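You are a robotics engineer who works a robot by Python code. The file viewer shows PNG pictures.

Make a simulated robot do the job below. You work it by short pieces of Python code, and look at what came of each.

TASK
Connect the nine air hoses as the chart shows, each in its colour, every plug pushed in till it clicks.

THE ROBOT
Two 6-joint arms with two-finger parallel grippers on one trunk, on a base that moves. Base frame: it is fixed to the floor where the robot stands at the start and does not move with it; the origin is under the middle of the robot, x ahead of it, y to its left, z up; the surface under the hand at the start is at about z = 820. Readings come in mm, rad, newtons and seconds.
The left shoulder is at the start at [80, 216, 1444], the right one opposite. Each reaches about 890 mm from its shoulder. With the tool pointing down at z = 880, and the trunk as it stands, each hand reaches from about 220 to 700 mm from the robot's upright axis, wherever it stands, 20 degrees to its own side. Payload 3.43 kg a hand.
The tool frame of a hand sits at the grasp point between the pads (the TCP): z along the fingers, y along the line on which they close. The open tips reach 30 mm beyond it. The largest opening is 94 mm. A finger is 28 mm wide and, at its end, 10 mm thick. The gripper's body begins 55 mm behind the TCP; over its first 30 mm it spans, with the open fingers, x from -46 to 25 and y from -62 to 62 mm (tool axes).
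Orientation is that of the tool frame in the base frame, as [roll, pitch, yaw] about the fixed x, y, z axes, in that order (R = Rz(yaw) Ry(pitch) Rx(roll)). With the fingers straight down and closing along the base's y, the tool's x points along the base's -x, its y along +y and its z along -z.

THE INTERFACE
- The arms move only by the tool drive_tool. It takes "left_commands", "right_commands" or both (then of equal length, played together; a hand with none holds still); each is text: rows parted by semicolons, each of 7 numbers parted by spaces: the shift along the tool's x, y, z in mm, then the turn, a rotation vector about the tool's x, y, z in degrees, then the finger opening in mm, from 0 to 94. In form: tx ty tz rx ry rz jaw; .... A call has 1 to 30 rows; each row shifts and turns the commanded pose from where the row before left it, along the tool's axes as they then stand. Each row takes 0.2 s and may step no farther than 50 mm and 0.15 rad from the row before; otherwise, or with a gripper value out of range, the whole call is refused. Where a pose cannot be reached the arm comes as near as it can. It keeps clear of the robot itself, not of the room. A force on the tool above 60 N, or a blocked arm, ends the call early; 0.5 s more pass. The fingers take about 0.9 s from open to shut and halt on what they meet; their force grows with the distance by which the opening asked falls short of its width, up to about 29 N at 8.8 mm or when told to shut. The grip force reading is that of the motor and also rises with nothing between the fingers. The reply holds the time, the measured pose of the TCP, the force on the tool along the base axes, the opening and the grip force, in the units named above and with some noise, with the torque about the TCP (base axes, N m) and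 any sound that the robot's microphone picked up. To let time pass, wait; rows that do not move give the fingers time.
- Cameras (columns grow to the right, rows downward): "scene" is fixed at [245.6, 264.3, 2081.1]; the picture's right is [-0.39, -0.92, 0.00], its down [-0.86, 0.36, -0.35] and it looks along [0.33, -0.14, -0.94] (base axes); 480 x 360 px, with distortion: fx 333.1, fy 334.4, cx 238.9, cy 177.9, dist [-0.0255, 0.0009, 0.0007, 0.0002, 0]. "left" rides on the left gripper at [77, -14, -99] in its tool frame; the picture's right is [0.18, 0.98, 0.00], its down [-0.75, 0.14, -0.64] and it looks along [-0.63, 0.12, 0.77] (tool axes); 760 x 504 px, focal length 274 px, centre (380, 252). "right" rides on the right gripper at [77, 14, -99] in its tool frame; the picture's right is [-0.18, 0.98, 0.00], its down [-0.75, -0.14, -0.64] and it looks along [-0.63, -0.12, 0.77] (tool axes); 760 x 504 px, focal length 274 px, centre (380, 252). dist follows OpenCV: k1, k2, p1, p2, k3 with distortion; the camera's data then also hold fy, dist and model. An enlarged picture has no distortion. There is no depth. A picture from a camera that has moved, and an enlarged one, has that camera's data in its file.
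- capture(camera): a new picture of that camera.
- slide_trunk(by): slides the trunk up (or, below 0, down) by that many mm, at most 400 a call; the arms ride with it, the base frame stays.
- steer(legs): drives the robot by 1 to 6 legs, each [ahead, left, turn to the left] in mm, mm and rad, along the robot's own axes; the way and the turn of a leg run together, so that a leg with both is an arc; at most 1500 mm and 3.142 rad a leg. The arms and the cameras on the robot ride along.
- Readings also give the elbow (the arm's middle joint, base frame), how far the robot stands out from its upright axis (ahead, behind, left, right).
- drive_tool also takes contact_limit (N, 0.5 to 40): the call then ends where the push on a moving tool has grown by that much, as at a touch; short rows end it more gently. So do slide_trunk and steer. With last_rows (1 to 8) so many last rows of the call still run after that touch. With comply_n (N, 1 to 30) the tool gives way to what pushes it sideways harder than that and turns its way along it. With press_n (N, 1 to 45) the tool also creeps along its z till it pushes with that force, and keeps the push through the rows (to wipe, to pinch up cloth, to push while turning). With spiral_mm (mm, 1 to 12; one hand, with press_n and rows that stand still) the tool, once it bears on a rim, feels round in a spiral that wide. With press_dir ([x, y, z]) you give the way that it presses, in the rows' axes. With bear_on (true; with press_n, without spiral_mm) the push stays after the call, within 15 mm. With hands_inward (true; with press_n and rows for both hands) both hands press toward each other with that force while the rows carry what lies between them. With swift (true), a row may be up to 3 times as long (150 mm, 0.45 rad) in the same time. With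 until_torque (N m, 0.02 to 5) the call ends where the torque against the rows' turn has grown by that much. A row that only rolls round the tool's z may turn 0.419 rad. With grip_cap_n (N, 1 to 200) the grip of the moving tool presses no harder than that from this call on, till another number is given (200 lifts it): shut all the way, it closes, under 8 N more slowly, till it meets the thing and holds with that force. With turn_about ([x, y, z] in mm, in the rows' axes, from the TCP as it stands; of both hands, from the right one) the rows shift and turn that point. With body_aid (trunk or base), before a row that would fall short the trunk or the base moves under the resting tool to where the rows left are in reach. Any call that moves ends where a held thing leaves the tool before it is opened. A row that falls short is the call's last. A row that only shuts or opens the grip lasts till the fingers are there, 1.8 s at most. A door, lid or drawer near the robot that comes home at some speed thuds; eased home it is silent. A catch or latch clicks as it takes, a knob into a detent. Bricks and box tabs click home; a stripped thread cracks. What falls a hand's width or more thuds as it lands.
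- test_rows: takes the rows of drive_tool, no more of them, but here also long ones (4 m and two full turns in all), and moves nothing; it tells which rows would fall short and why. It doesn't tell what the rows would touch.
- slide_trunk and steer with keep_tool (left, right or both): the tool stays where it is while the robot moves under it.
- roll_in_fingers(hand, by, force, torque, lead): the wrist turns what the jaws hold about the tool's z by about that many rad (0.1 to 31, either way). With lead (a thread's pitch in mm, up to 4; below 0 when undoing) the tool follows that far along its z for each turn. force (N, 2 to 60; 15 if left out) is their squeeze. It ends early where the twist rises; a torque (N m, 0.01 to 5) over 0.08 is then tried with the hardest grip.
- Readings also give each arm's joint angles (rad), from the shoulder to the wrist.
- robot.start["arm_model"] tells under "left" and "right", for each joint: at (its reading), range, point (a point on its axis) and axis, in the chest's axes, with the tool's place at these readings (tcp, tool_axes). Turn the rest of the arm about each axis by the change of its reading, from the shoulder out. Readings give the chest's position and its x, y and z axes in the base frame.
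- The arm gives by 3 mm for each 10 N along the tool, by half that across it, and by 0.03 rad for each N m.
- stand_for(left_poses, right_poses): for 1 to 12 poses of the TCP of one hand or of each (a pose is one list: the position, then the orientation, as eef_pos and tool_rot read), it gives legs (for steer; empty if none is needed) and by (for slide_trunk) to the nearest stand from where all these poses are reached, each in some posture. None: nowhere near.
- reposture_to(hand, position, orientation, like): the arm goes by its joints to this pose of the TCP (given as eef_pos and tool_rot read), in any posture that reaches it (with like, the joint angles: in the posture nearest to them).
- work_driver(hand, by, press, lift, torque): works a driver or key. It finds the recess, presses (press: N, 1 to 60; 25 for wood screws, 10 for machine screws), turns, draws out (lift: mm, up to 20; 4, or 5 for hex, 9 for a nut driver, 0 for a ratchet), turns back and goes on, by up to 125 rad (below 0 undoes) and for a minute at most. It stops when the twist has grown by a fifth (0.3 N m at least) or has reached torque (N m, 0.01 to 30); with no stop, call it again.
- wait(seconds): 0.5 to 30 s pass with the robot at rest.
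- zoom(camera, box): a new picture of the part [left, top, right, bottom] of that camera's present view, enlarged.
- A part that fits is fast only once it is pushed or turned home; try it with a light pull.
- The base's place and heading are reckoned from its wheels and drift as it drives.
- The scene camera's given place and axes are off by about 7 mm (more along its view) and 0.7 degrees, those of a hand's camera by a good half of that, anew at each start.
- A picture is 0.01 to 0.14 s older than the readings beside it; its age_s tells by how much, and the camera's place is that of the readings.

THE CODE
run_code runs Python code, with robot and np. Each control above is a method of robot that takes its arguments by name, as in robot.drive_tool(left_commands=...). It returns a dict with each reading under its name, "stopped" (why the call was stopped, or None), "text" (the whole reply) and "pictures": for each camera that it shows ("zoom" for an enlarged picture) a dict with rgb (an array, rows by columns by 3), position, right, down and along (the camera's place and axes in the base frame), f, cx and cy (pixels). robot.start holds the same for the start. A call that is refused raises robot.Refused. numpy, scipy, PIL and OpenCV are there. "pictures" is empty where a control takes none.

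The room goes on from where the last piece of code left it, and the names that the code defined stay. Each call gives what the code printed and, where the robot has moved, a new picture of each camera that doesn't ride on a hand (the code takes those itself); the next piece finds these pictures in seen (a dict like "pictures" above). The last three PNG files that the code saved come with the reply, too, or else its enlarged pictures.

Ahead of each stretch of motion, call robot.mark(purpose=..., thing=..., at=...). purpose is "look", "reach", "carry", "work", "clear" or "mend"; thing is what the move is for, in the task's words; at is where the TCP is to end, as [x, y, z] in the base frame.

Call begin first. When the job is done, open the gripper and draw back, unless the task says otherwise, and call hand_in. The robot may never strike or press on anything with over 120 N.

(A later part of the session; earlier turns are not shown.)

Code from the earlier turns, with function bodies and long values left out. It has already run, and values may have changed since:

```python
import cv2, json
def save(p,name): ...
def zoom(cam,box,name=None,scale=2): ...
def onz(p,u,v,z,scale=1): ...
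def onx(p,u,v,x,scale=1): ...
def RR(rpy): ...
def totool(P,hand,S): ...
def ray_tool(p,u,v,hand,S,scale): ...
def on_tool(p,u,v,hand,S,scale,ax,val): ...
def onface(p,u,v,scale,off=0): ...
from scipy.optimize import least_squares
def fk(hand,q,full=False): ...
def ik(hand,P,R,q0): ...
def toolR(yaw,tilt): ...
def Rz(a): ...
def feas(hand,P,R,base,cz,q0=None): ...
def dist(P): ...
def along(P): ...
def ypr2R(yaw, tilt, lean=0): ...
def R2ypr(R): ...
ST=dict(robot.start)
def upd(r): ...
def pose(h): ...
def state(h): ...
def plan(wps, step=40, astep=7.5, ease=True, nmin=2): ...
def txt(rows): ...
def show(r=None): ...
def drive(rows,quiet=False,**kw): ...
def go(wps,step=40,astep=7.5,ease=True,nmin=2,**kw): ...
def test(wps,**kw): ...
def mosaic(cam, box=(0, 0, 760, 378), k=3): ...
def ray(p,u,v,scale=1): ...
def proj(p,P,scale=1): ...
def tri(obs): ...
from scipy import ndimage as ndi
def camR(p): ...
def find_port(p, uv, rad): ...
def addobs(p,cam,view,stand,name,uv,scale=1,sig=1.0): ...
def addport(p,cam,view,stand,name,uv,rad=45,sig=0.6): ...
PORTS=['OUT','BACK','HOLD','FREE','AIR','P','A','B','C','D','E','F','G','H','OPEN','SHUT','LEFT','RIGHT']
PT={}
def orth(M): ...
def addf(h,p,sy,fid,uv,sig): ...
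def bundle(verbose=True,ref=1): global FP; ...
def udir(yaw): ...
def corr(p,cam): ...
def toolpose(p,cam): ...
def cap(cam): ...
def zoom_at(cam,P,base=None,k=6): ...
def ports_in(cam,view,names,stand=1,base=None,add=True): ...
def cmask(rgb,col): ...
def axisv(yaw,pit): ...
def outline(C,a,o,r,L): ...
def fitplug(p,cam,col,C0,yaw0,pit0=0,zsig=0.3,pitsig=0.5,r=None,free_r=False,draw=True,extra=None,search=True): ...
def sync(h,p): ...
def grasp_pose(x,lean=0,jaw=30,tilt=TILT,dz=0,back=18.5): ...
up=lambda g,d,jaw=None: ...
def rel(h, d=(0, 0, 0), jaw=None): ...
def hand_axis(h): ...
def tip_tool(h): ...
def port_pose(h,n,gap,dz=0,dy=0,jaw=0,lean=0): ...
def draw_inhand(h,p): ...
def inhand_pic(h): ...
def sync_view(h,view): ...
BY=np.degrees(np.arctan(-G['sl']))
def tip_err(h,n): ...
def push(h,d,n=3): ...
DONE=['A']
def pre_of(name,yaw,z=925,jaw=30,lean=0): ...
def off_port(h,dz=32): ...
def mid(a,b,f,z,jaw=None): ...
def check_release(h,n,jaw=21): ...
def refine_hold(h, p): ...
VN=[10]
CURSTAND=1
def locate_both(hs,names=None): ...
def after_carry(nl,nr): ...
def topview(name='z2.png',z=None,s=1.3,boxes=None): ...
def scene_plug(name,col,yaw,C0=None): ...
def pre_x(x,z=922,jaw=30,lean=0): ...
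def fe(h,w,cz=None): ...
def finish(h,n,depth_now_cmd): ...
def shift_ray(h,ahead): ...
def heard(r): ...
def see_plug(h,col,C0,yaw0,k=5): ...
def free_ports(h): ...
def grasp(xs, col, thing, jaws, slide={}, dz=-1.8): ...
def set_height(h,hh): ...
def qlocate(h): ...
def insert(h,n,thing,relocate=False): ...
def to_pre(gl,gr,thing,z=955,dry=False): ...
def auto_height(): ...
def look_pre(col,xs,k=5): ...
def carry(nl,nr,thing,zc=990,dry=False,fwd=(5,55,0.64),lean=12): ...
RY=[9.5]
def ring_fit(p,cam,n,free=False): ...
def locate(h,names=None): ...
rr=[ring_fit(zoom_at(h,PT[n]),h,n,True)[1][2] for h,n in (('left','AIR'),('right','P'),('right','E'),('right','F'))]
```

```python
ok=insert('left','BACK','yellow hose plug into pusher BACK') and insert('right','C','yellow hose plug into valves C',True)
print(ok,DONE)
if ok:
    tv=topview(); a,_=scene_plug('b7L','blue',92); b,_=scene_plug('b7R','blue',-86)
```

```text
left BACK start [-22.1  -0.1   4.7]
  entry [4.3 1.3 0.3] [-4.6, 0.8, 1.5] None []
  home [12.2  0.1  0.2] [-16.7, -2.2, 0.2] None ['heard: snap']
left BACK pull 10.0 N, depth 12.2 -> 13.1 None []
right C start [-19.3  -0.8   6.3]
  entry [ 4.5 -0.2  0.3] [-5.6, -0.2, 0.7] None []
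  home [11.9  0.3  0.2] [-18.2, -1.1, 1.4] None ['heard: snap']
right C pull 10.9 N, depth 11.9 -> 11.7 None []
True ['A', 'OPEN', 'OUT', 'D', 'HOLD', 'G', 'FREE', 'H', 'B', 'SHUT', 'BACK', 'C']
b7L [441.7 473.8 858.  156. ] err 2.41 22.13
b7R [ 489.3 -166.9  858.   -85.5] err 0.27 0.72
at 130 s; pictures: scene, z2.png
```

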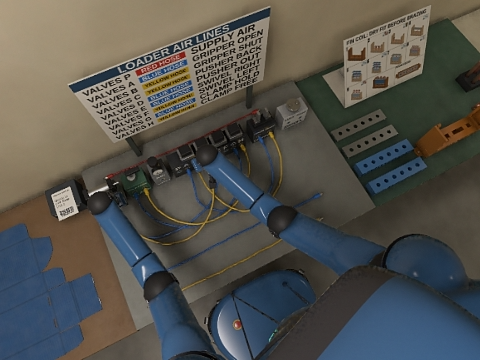

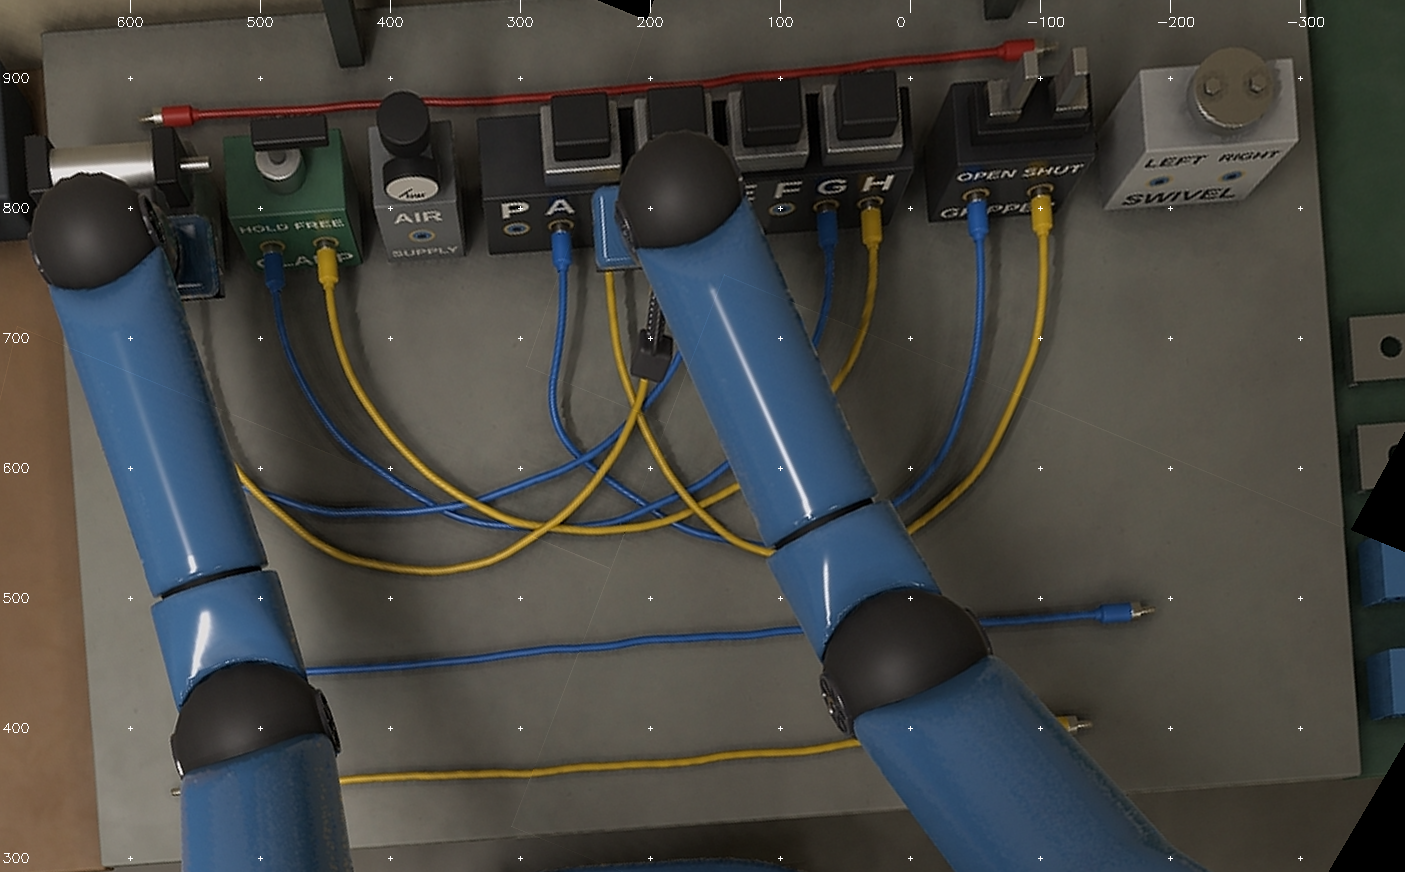

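```python
a=np.array([441,499.5,857.5,93,0])
r=to_pre(pre_x(a,jaw=26,lean=-2),pre_x(b,jaw=26),'blue hose for valves E to swivel RIGHT')
X=look_pre('blue',{'left':a,'right':b},k=4)
```

```text
left ['0/0.47', '0/0.27', '0/0.11']
right ['0/0.53', '0/0.23', '0/0.12']
17 every row is in reach
left pos [441.1 482.8 920.7] ypr [92.9 17.  -2.2] F [0.3, 0.1, 0.0] w 25.9 g 0.1
right pos [ 487.6 -147.5  920.9] ypr [-85.5  16.8   0.6] F [0.0, 0.3, 0.0] w 25.3 g 0.0
t 133.8 stopped: None ["left joints allow a turn about the tool's z of: [4.363, -1.571]", "right joints allow a turn about the tool's z of: [1.745, -4.189]"]
left cam-vs-reading [ 1.7 -1.6  0.6]
left plug [441.1 501.1 857.4  94.3] hand z 921.0
right cam-vs-reading [ 0.  -1.4  0.9]
right plug [ 488.8 -166.9  857.5  -86. ] hand z 921.3
at 134 s; pictures: scene, z1.png
```

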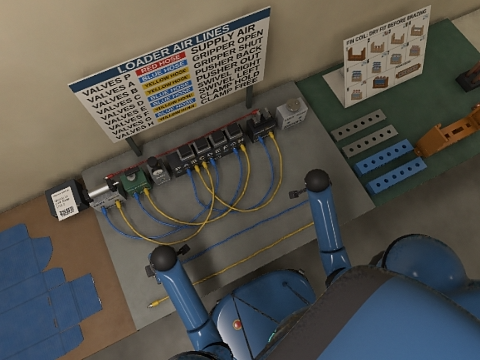

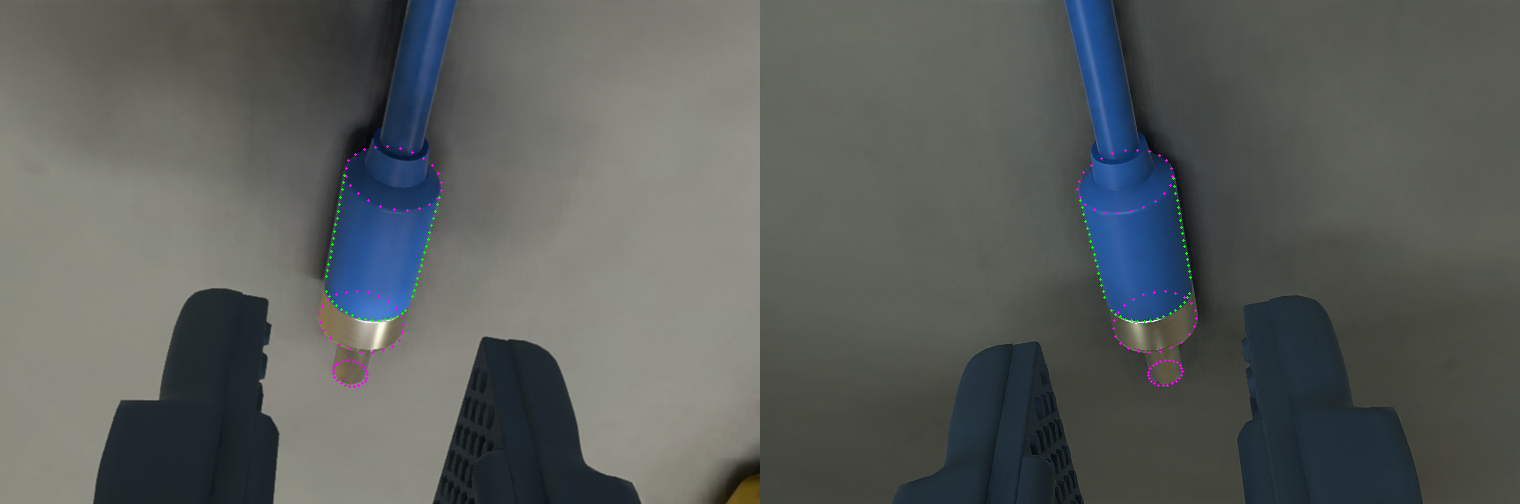

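```python
r=grasp(X,'blue','blue hose for valves E to swivel RIGHT',{'left':24,'right':24},dz=-2.2)
auto_height()
w=carry('E','RIGHT','',fwd=(5,70,0.64),lean=13,dry=True); print(np.array(w['left']),np.array(w['right']))
```

```text
left pos [440.7 482.8 881.9] ypr [94.4 17.  -0. ] F [-3.1, 0.4, 4.4] w 13.0 g 29.5
right pos [ 486.8 -148.2  882.1] ypr [-86.   16.8  -0.1] F [1.5, 0.7, 3.5] w 13.2 g 29.4
t 135.9 stopped: None ["left joints allow a turn about the tool's z of: [4.363, -1.396]", "right joints allow a turn about the tool's z of: [1.571, -4.189]"]
left axial fix -1.63 (sd 0.06) [-10.6  -0.   28.6]
right axial fix -1.03 (sd 0.08) [-10.6  -0.   28.6]
left hold [-10.8   0.   30.4] ahead of TCP 19.2
right hold [-11.3   0.   30.5] ahead of TCP 19.8
left ['0/0.18', '0/0.13', '0/0.18', '0/0.47', '0/0.62']
right ['0/0.23', '0/0.22', '0/0.26', '0/0.44', '0/0.56']
16 every row is in reach
[[445.9 480.7 916.9  92.6  17.   -5.2   0. ]
 [521.5 426.  982.   81.7  17.  -13.    0. ]
 [620.1 261.5 990.   44.7  17.   -7.8   0. ]
 [699.  137.3 955.6   7.7  17.    0.    0. ]
 [721.3 133.2 927.6   4.1  17.    0.    0. ]] [[ 491.6 -145.4  917.1  -84.2   16.8    5.2    0. ]
 [ 565.  -175.1  982.   -73.4   16.8   13.     0. ]
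 [ 654.9 -224.9  990.   -36.5   16.8    7.8    0. ]
 [ 725.2 -237.2  955.6    0.5   16.8    0.     0. ]
 [ 747.1 -234.7  927.6    4.1   17.     0.     0. ]]
at 136 s; pictures: scene, z1.png
```

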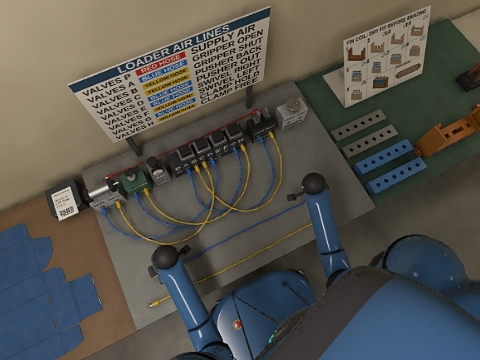

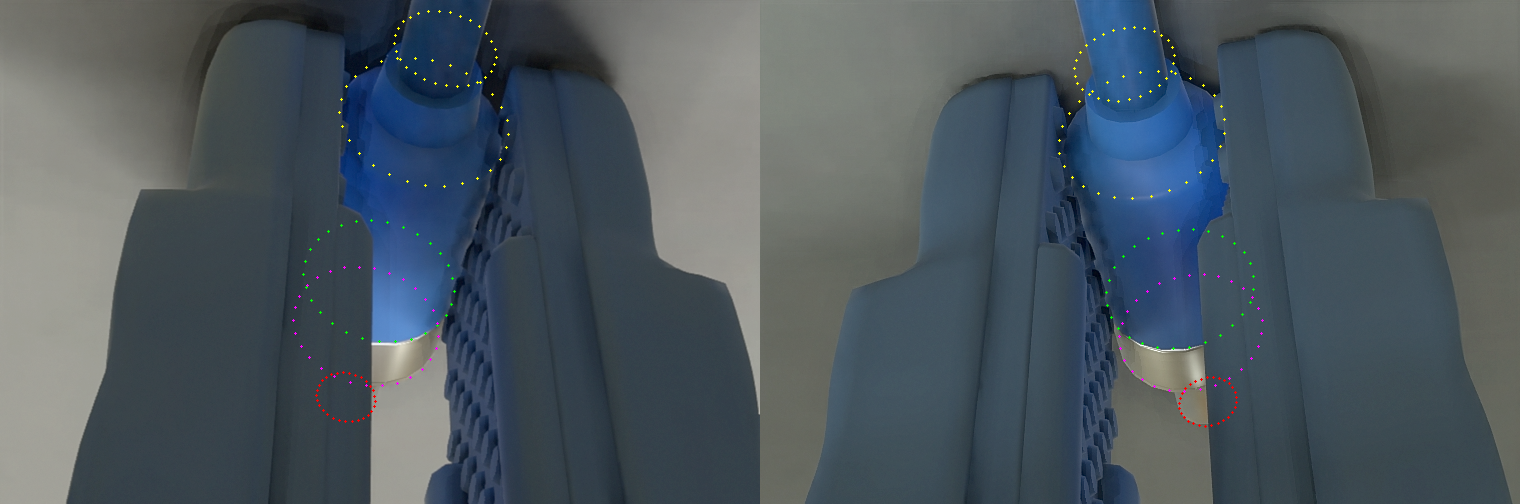

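```python
r=carry('E','RIGHT','blue hose to valves E and swivel RIGHT',fwd=(5,70,0.64),lean=13)
```

```text
left ['0/0.18', '0/0.13', '0/0.18', '0/0.47', '0/0.62']
right ['0/0.23', '0/0.22', '0/0.26', '0/0.44', '0/0.56']
16 every row is in reach
left pos [722.1 132.3 925.6] ypr [ 4.1 17.2  0.2] F [0.3, 0.8, -0.8] w 13.0 g 28.8
right pos [ 747.8 -235.2  926.4] ypr [ 3.7 16.7 -0.2] F [0.3, -0.1, -0.7] w 13.2 g 28.6
t 139.6 stopped: None ["left joints allow a turn about the tool's z of: [3.491, -2.443]", "right joints allow a turn about the tool's z of: [3.316, -2.443]"]
left ports used ['AIR(72)', 'P(68)', 'A(53)', 'B(52)', 'C(33)', 'E(18)', 'F(55)', 'G(50)', 'H(51)', 'OPEN(45)']
right ports used ['OPEN(50)', 'SHUT(43)', 'LEFT(72)', 'RIGHT(25)']
left view fix [-0.5  0.5  0.1 -0.2 -0.7  0.6]
right view fix [ 0.1  0.4  0.5 -0.2 -0.1  0.2]
left E tip [-20.4  -0.    6.1] shift in fingers -0.19 (sd 0.09)
right RIGHT tip [-20.5  -0.3   5.5] shift in fingers 0.03 (sd 0.10)
at 140 s; pictures: scene, z1.png, z2.png
```

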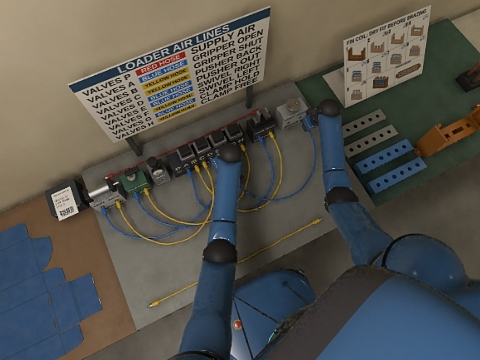

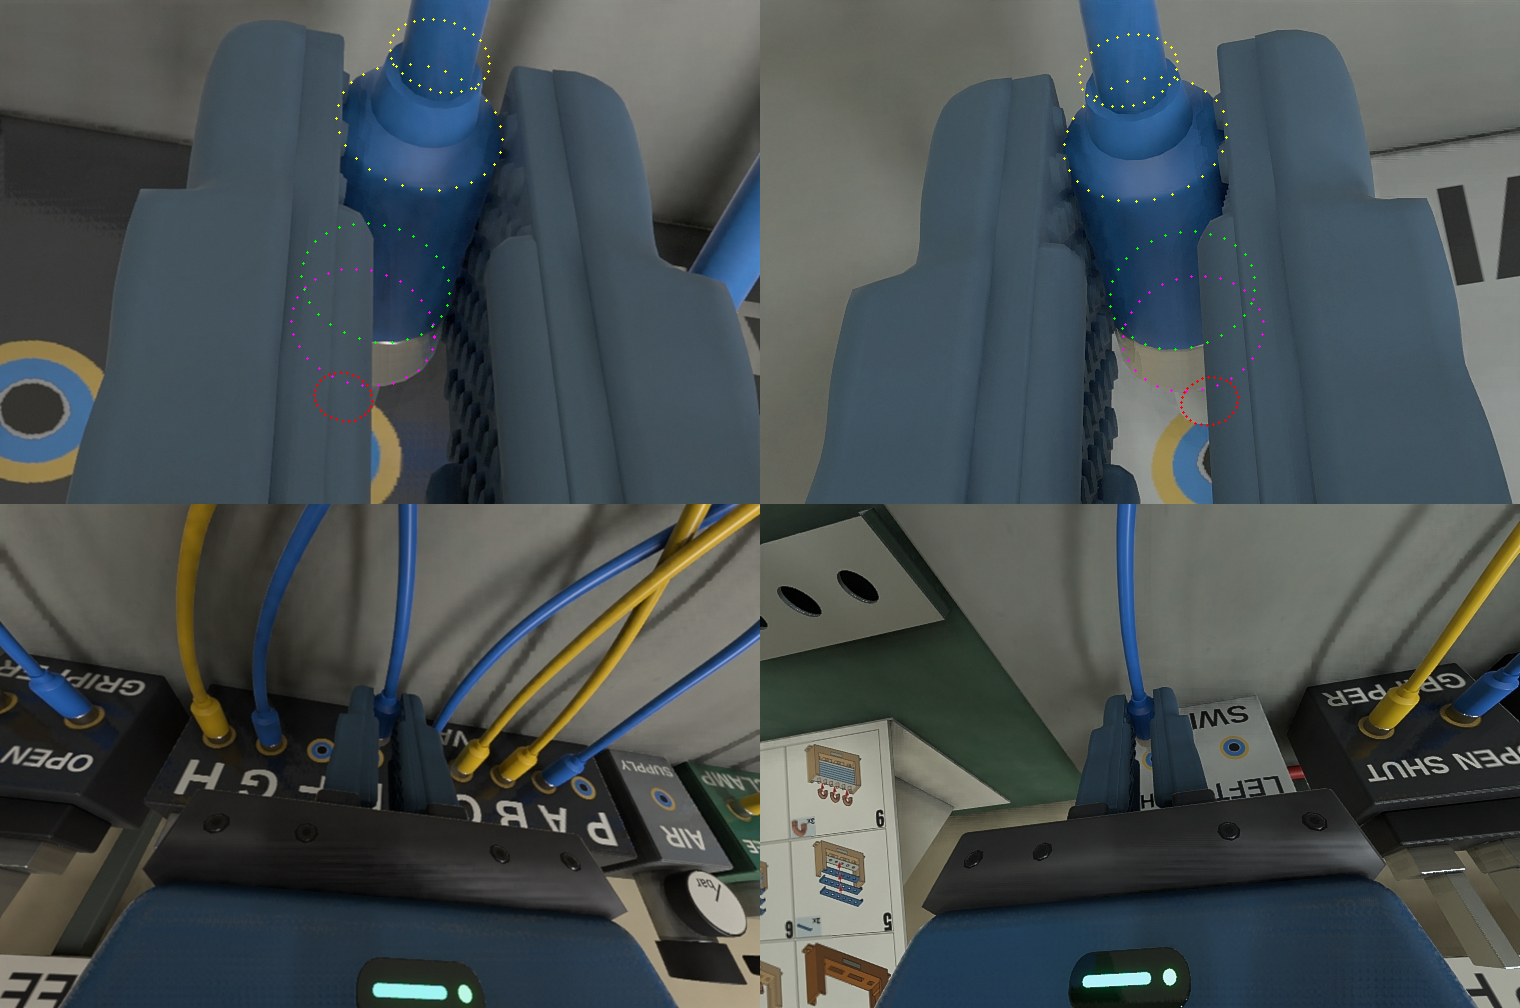

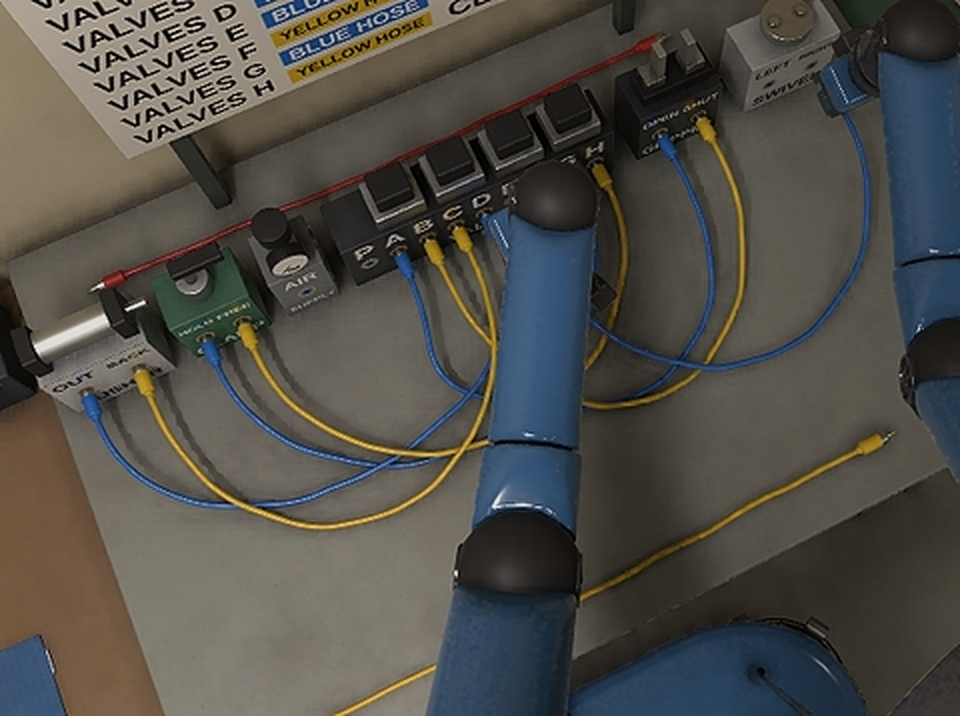

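```python
print(fe('left',port_pose('left','E',-20)),ST['left_joint angles'],ST['chest position'])
ok=insert('left','E','blue hose plug into valves E') and insert('right','RIGHT','blue hose plug into swivel RIGHT',True)
print(ok,DONE,ST['left_joint angles'],ST['chest position'])
if ok:
    tv=topview(); a,_=scene_plug('y8L','yellow',94); b,_=scene_plug('y8R','yellow',-86)
    for cz in (1398,1375,1365): print(cz,fe('left',port_pose('left','F',-20),cz),fe('left',pre_x(a,lean=-3),cz),fe('right',pre_x(b,lean=3),cz))
```

```text
0/0.51 [-0.525, 0.691, 0.0, 0.942, -0.157, -1.375, 0.546] [77.2, 166.7, 1396.1]
left E start [-20.4  -0.    6.1]
  entry [6.1 0.3 0.6] [-5.5, 1.1, 1.2] None []
  home [11.9 -0.1  0.1] [-16.9, 0.1, 2.5] None ['heard: snap']
left E pull 8.6 N, depth 11.9 -> 12.8 None []
right RIGHT start [-20.7  -0.3   5.4]
  entry [ 5.7 -0.7 -0.5] [-3.1, 0.2, 1.4] None []
  home [11.8  0.2  0.2] [-14.9, -0.6, 2.3] None ['heard: snap']
right RIGHT pull 6.3 N, depth 11.8 -> 11.2 None []
NOT HELD?
False ['A', 'OPEN', 'OUT', 'D', 'HOLD', 'G', 'FREE', 'H', 'B', 'SHUT', 'BACK', 'C', 'E'] [-0.497, 0.836, 0.0, 0.653, -0.148, -1.234, 0.541] [78.8, 167.5, 1393.6]
at 149 s; pictures: scene, 623_zoom.png, 624_zoom.png, 625_zoom.png
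```

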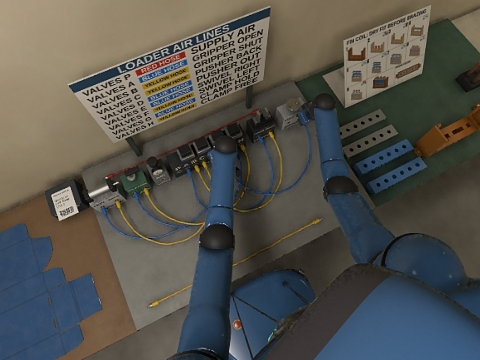

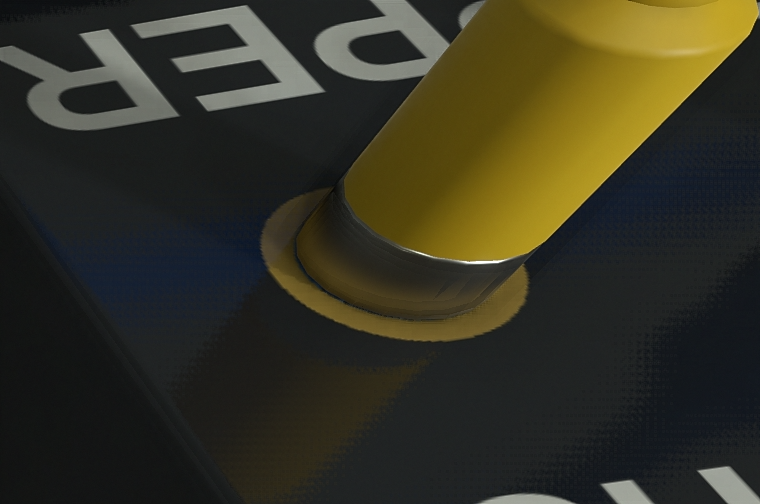

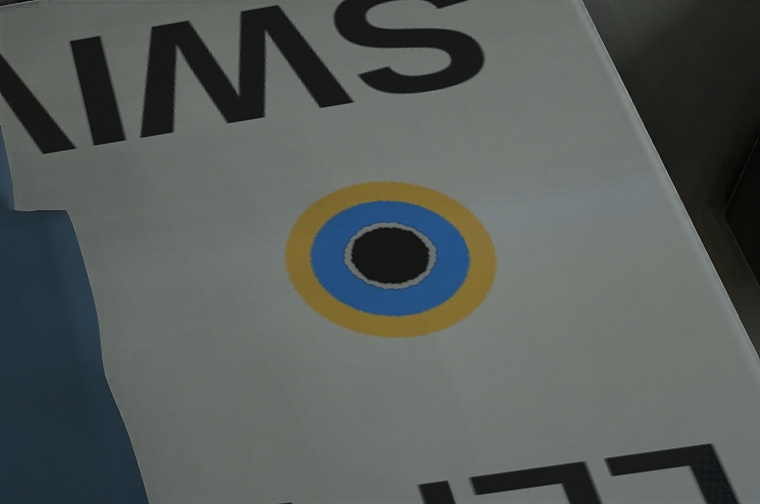

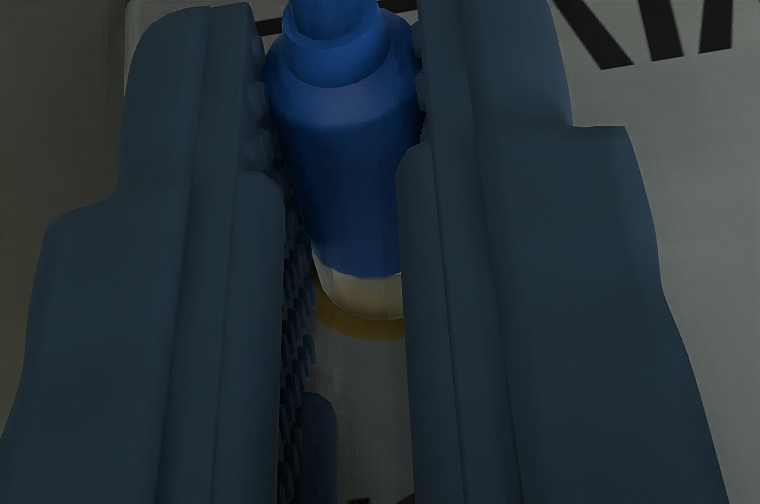

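```python
qlocate('right'); print(tip_err('right','RIGHT'))
ok=check_release('right','RIGHT',jaw=20)
if ok:
    tv=topview(); a,_=scene_plug('y8L','yellow',94); b,_=scene_plug('y8R','yellow',-86)
    for cz in (1396,1375,1365): print(cz,fe('left',port_pose('left','F',-20),cz),fe('left',pre_x(a,lean=-3),cz),fe('right',pre_x(b,lean=3),cz))
```

```text
[12.   0.3  0.2]
right RIGHT pull 10.7 N, depth 12.0 -> 11.2 None []
y8L [352.1 548.1 858.   94.7] err 0.27 2.76
y8R [ 401.4 -118.7  858.   -86.2] err 0.14 0.6
1396 5/0.18 0/0.23 0/0.17
1375 0/0.35 0/0.16 0/0.10
1365 0/0.45 0/0.13 0/0.06
at 151 s; pictures: scene, z2.png
```

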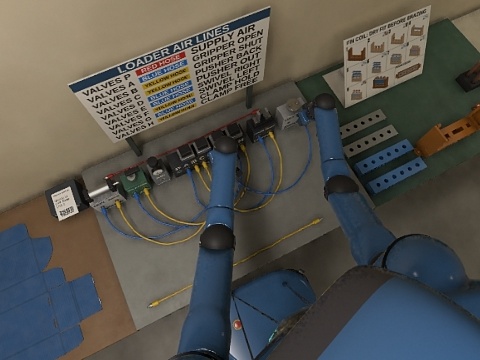

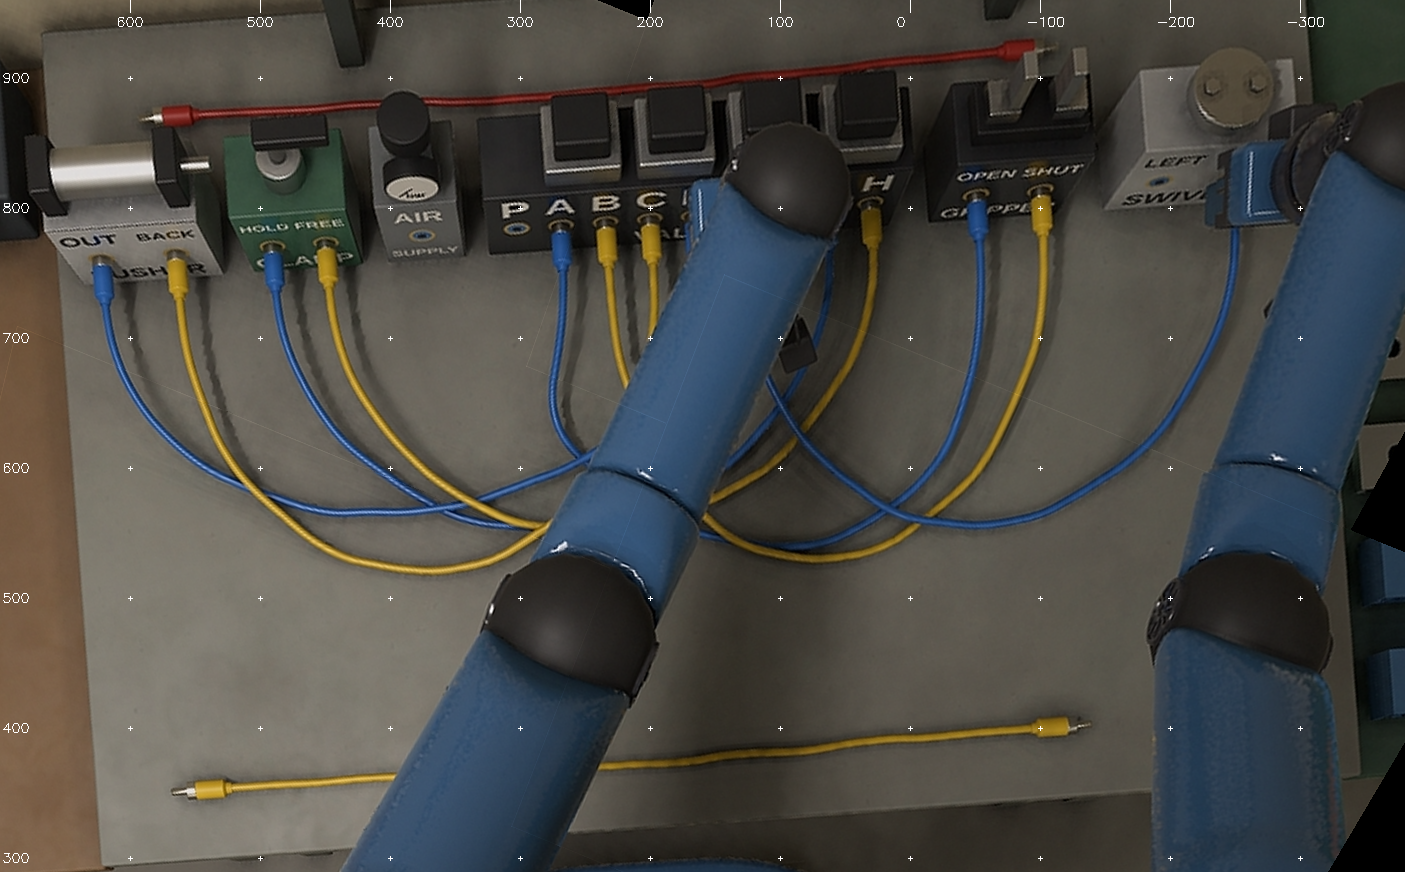

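```python
r=to_pre(pre_x(a,jaw=26,lean=-3,z=950),pre_x(b,jaw=26,lean=3,z=950),'yellow hose for valves F to swivel LEFT',z=965)
r=upd(robot.slide_trunk(by=-29)); show(r); print(ST['chest position'])
X=look_pre('yellow',{'left':a,'right':b},k=4)
```

```text
left ['0/0.62', '0/0.14', '0/0.13']
right ['0/0.55', '0/0.24', '0/0.07']
17 every row is in reach
left pos [355.2 533.2 952.7] ypr [94.3 17.2 -2.8] F [0.0, -0.3, -0.4] w 26.0 g 0.1
right pos [ 399.6 -101.3  948.9] ypr [-86.5  17.3   3. ] F [0.4, 0.0, 0.1] w 25.7 g 0.0
t 155.4 stopped: None ["left joints allow a turn about the tool's z of: [4.014, -1.745]", "right joints allow a turn about the tool's z of: [1.571, -4.363]"]
left pos [356.8 532.6 923.7] ypr [94.2 17.3 -2.8] F [0.6, 0.7, 0.0] w 26.3 g 0.1
right pos [ 400.1 -100.5  920.9] ypr [-86.5  17.3   3. ] F [-0.7, 0.3, -0.2] w 25.7 g 0.1
t 156.4 stopped: None []
[76.8, 167.3, 1365.5]
left cam-vs-reading [-0.1 -1.  -0. ]
left plug [352.8 550.9 857.4  94.6] hand z 923.7
right cam-vs-reading [-0.6 -1.1  0.4]
right plug [ 401.1 -118.   857.4  -85.9] hand z 921.1
at 156 s; pictures: scene, z1.png
```

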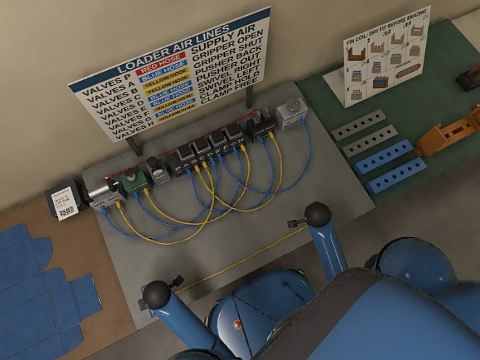

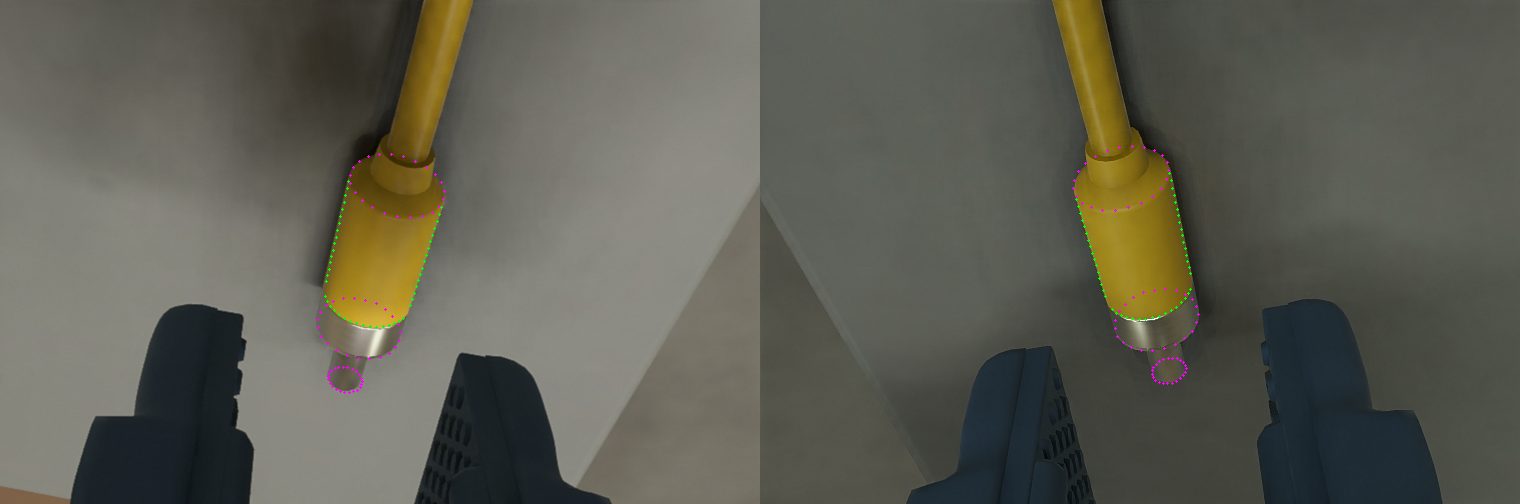

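```python
r=grasp(X,'yellow','yellow hose for valves F to swivel LEFT',{'left':24,'right':24},dz=-2.2)
auto_height()
w=carry('F','LEFT','',zc=985,fwd=(10,110,0.66),lean=16,dry=True); print(np.array(w['left']),np.array(w['right']))
```

```text
left pos [353.2 531.8 882. ] ypr [94.6 16.8 -0. ] F [-0.1, -0.4, 3.4] w 13.0 g 29.1
right pos [ 398.1 -100.3  882.3] ypr [-85.4  16.7  -0. ] F [-1.1, -0.7, 7.5] w 13.1 g 28.7
t 158.4 stopped: None ["left joints allow a turn about the tool's z of: [4.189, -1.745]", "right joints allow a turn about the tool's z of: [1.571, -4.363]"]
left axial fix -1.64 (sd 0.05) [-10.6   0.   28.6]
right axial fix -2.14 (sd 0.04) [-10.6  -0.   28.6]
left hold [-10.7   0.   30.4] ahead of TCP 19.2
right hold [-10.3   0.   30.2] ahead of TCP 18.6
left ['0/0.21', '0/0.13', '0/0.11', '0/0.43', '0/0.59']
right ['0/0.16', '0/0.16', '0/0.15', '0/0.33', '0/0.45']
18 every row is in reach
[[363.4 530.  917.   92.8  16.8  -6.4   0. ]
 [468.  468.6 977.   81.9  16.8 -16.    0. ]
 [596.7 260.7 985.   44.8  16.8  -9.6   0. ]
 [701.2 106.  955.6   7.7  16.8   0.    0. ]
 [723.6 100.3 927.6   4.1  17.    0.    0. ]] [[ 407.9  -97.1  917.3  -83.6   16.7    6.4    0. ]
 [ 510.7 -133.5  977.   -72.9   16.7   16.     0. ]
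 [ 628.3 -178.3  985.   -36.2   16.7    9.6    0. ]
 [ 722.4 -183.9  955.6    0.5   16.7    0.     0. ]
 [ 744.2 -180.7  927.6    4.1   17.     0.     0. ]]
at 158 s; pictures: scene, z1.png
```

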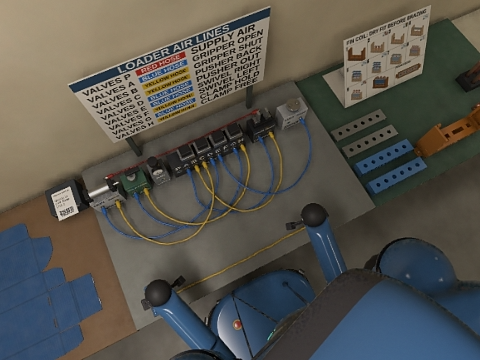

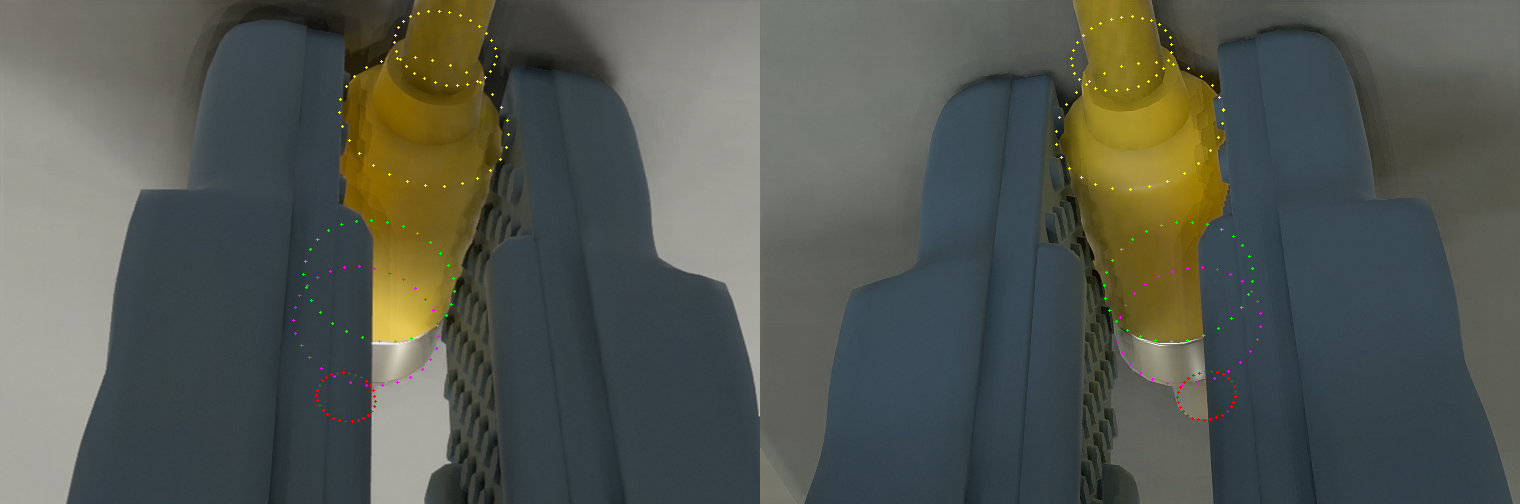

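```python
r=carry('F','LEFT','yellow hose to valves F and swivel LEFT',zc=988,fwd=(10,110,0.68),lean=16)
```

```text
left ['0/0.21', '0/0.12', '0/0.11', '0/0.43', '0/0.59']
right ['0/0.16', '0/0.15', '0/0.15', '0/0.33', '0/0.45']
18 every row is in reach
left pos [726.7 101.7 926.8] ypr [ 4.1 17.1 -0.1] F [0.0, 0.1, -0.5] w 13.0 g 28.4
right pos [ 745.6 -183.   925.6] ypr [ 3.6 17.  -0.4] F [0.3, -0.2, -0.3] w 13.0 g 29.6
t 163.0 stopped: None ["left joints allow a turn about the tool's z of: [3.491, -2.269]", "right joints allow a turn about the tool's z of: [3.316, -2.618]"]
left ports used ['AIR(51)', 'P(61)', 'A(44)', 'B(47)', 'C(44)', 'D(34)', 'G(35)', 'H(48)', 'OPEN(47)', 'SHUT(47)']
right ports used ['OPEN(42)', 'SHUT(40)', 'LEFT(18)']
left view fix [ 1.2  0.1 -0.8 -0.2  1.6  0.1]
right view fix [ 0.4  0.4  0.1 -0.1  0.1  0.2]
left F tip [-17.5   1.2   5.7] shift in fingers -0.12 (sd 0.07)
right LEFT tip [-19.7  -2.7   5.5] shift in fingers 0.17 (sd 0.09)
at 163 s; pictures: scene, z1.png, z2.png
```

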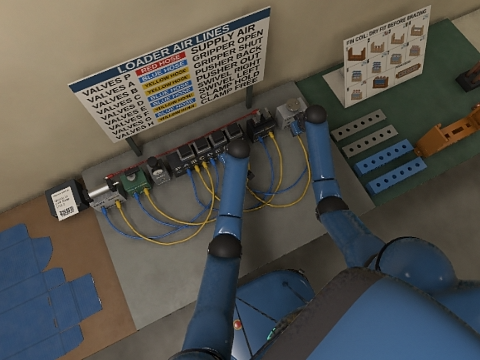

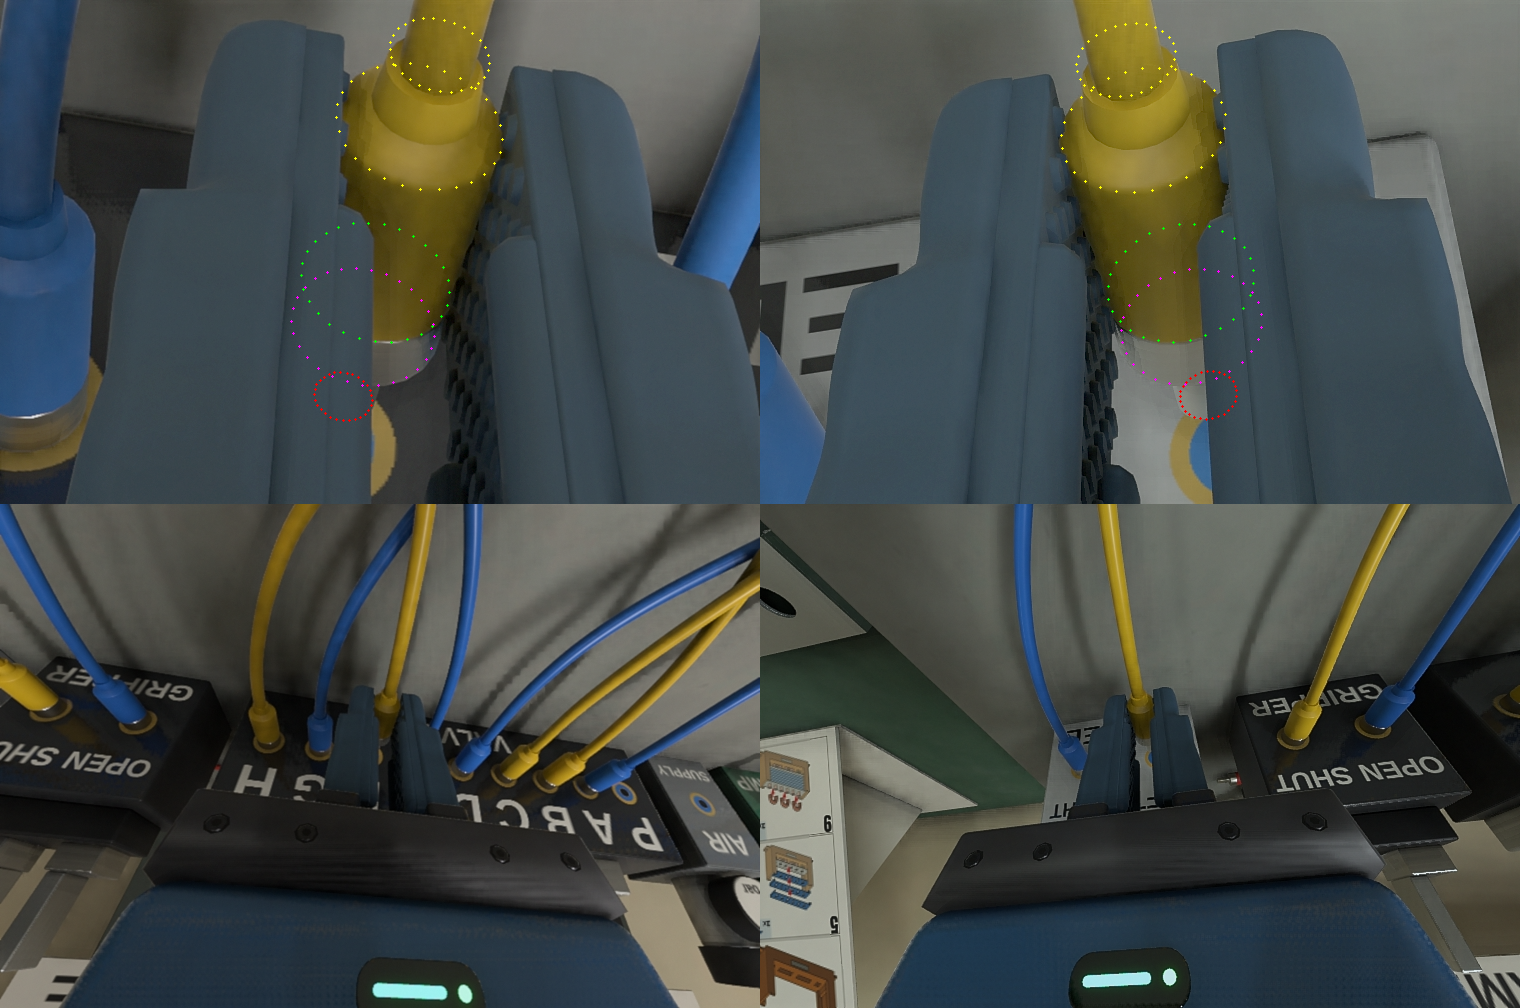

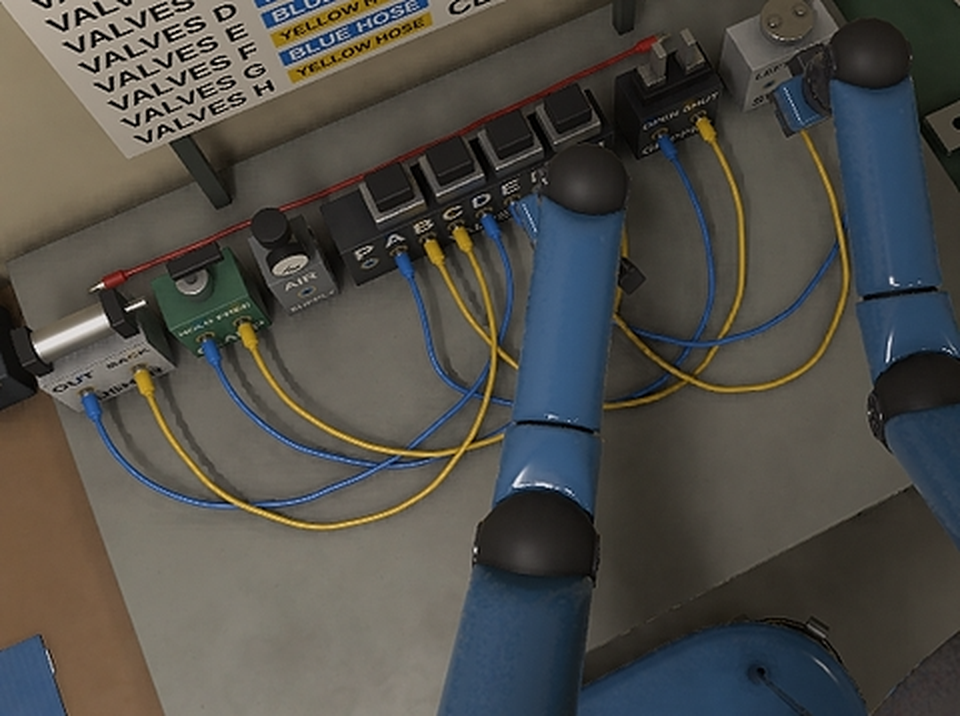

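```python
def check_release(h,n,jaw=20):
    F0=-np.array(ST[h+'_ft_force'])@udir(BY); d0=tip_err(h,n)[0]
    r=drive({h:push(h,-(F0+9.5)*0.52,2)+[rel(h),rel(h)]},quiet=True)
    F=np.array(ST[h+'_ft_force'])@udir(BY); qlocate(h); d1=tip_err(h,n)[0]
    print(h,n,'pull %.1f N, depth %.1f -> %.1f'%(F,d0,d1),r['stopped'],heard(r))
    if F<5.8 or d1<d0-0.9: print('NOT HELD?'); return False
    robot.mark(purpose='clear',thing='hose plug in '+n,at=pose(h)[0].tolist())
    r=drive({h:push(h,F*0.5,1)+[rel(h,jaw=jaw)]},quiet=True); DONE.append(n); return True
ok=insert('left','F','yellow hose plug into valves F') and insert('right','LEFT','yellow hose plug into swivel LEFT',True)
print(ok,DONE)
tv=topview(); zoom('scene',[70,120,190,210],'z1.png')
```

```text
left F start [-17.5   1.2   5.7]
  entry [2.6 0.6 0.1] [-5.2, -1.3, -0.1] None []
  home [12.3 -0.1  0. ] [-14.2, 0.1, -0.1] None ['heard: snap']
left F pull 10.9 N, depth 12.3 -> 12.2 None []
right LEFT start [-20.2  -2.9   5.4]
  entry [ 4.4  0.2 -0.2] [-3.2, -1.6, 1.0] None []
  home [12.1  0.3  0. ] [-15.9, -2.2, 0.7] None ['heard: snap']
right LEFT pull 10.0 N, depth 12.1 -> 12.1 None []
True ['A', 'OPEN', 'OUT', 'D', 'HOLD', 'G', 'FREE', 'H', 'B', 'SHUT', 'BACK', 'C', 'E', 'RIGHT', 'F', 'LEFT']
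at 173 s; pictures: scene, z2.png, z1.png
```

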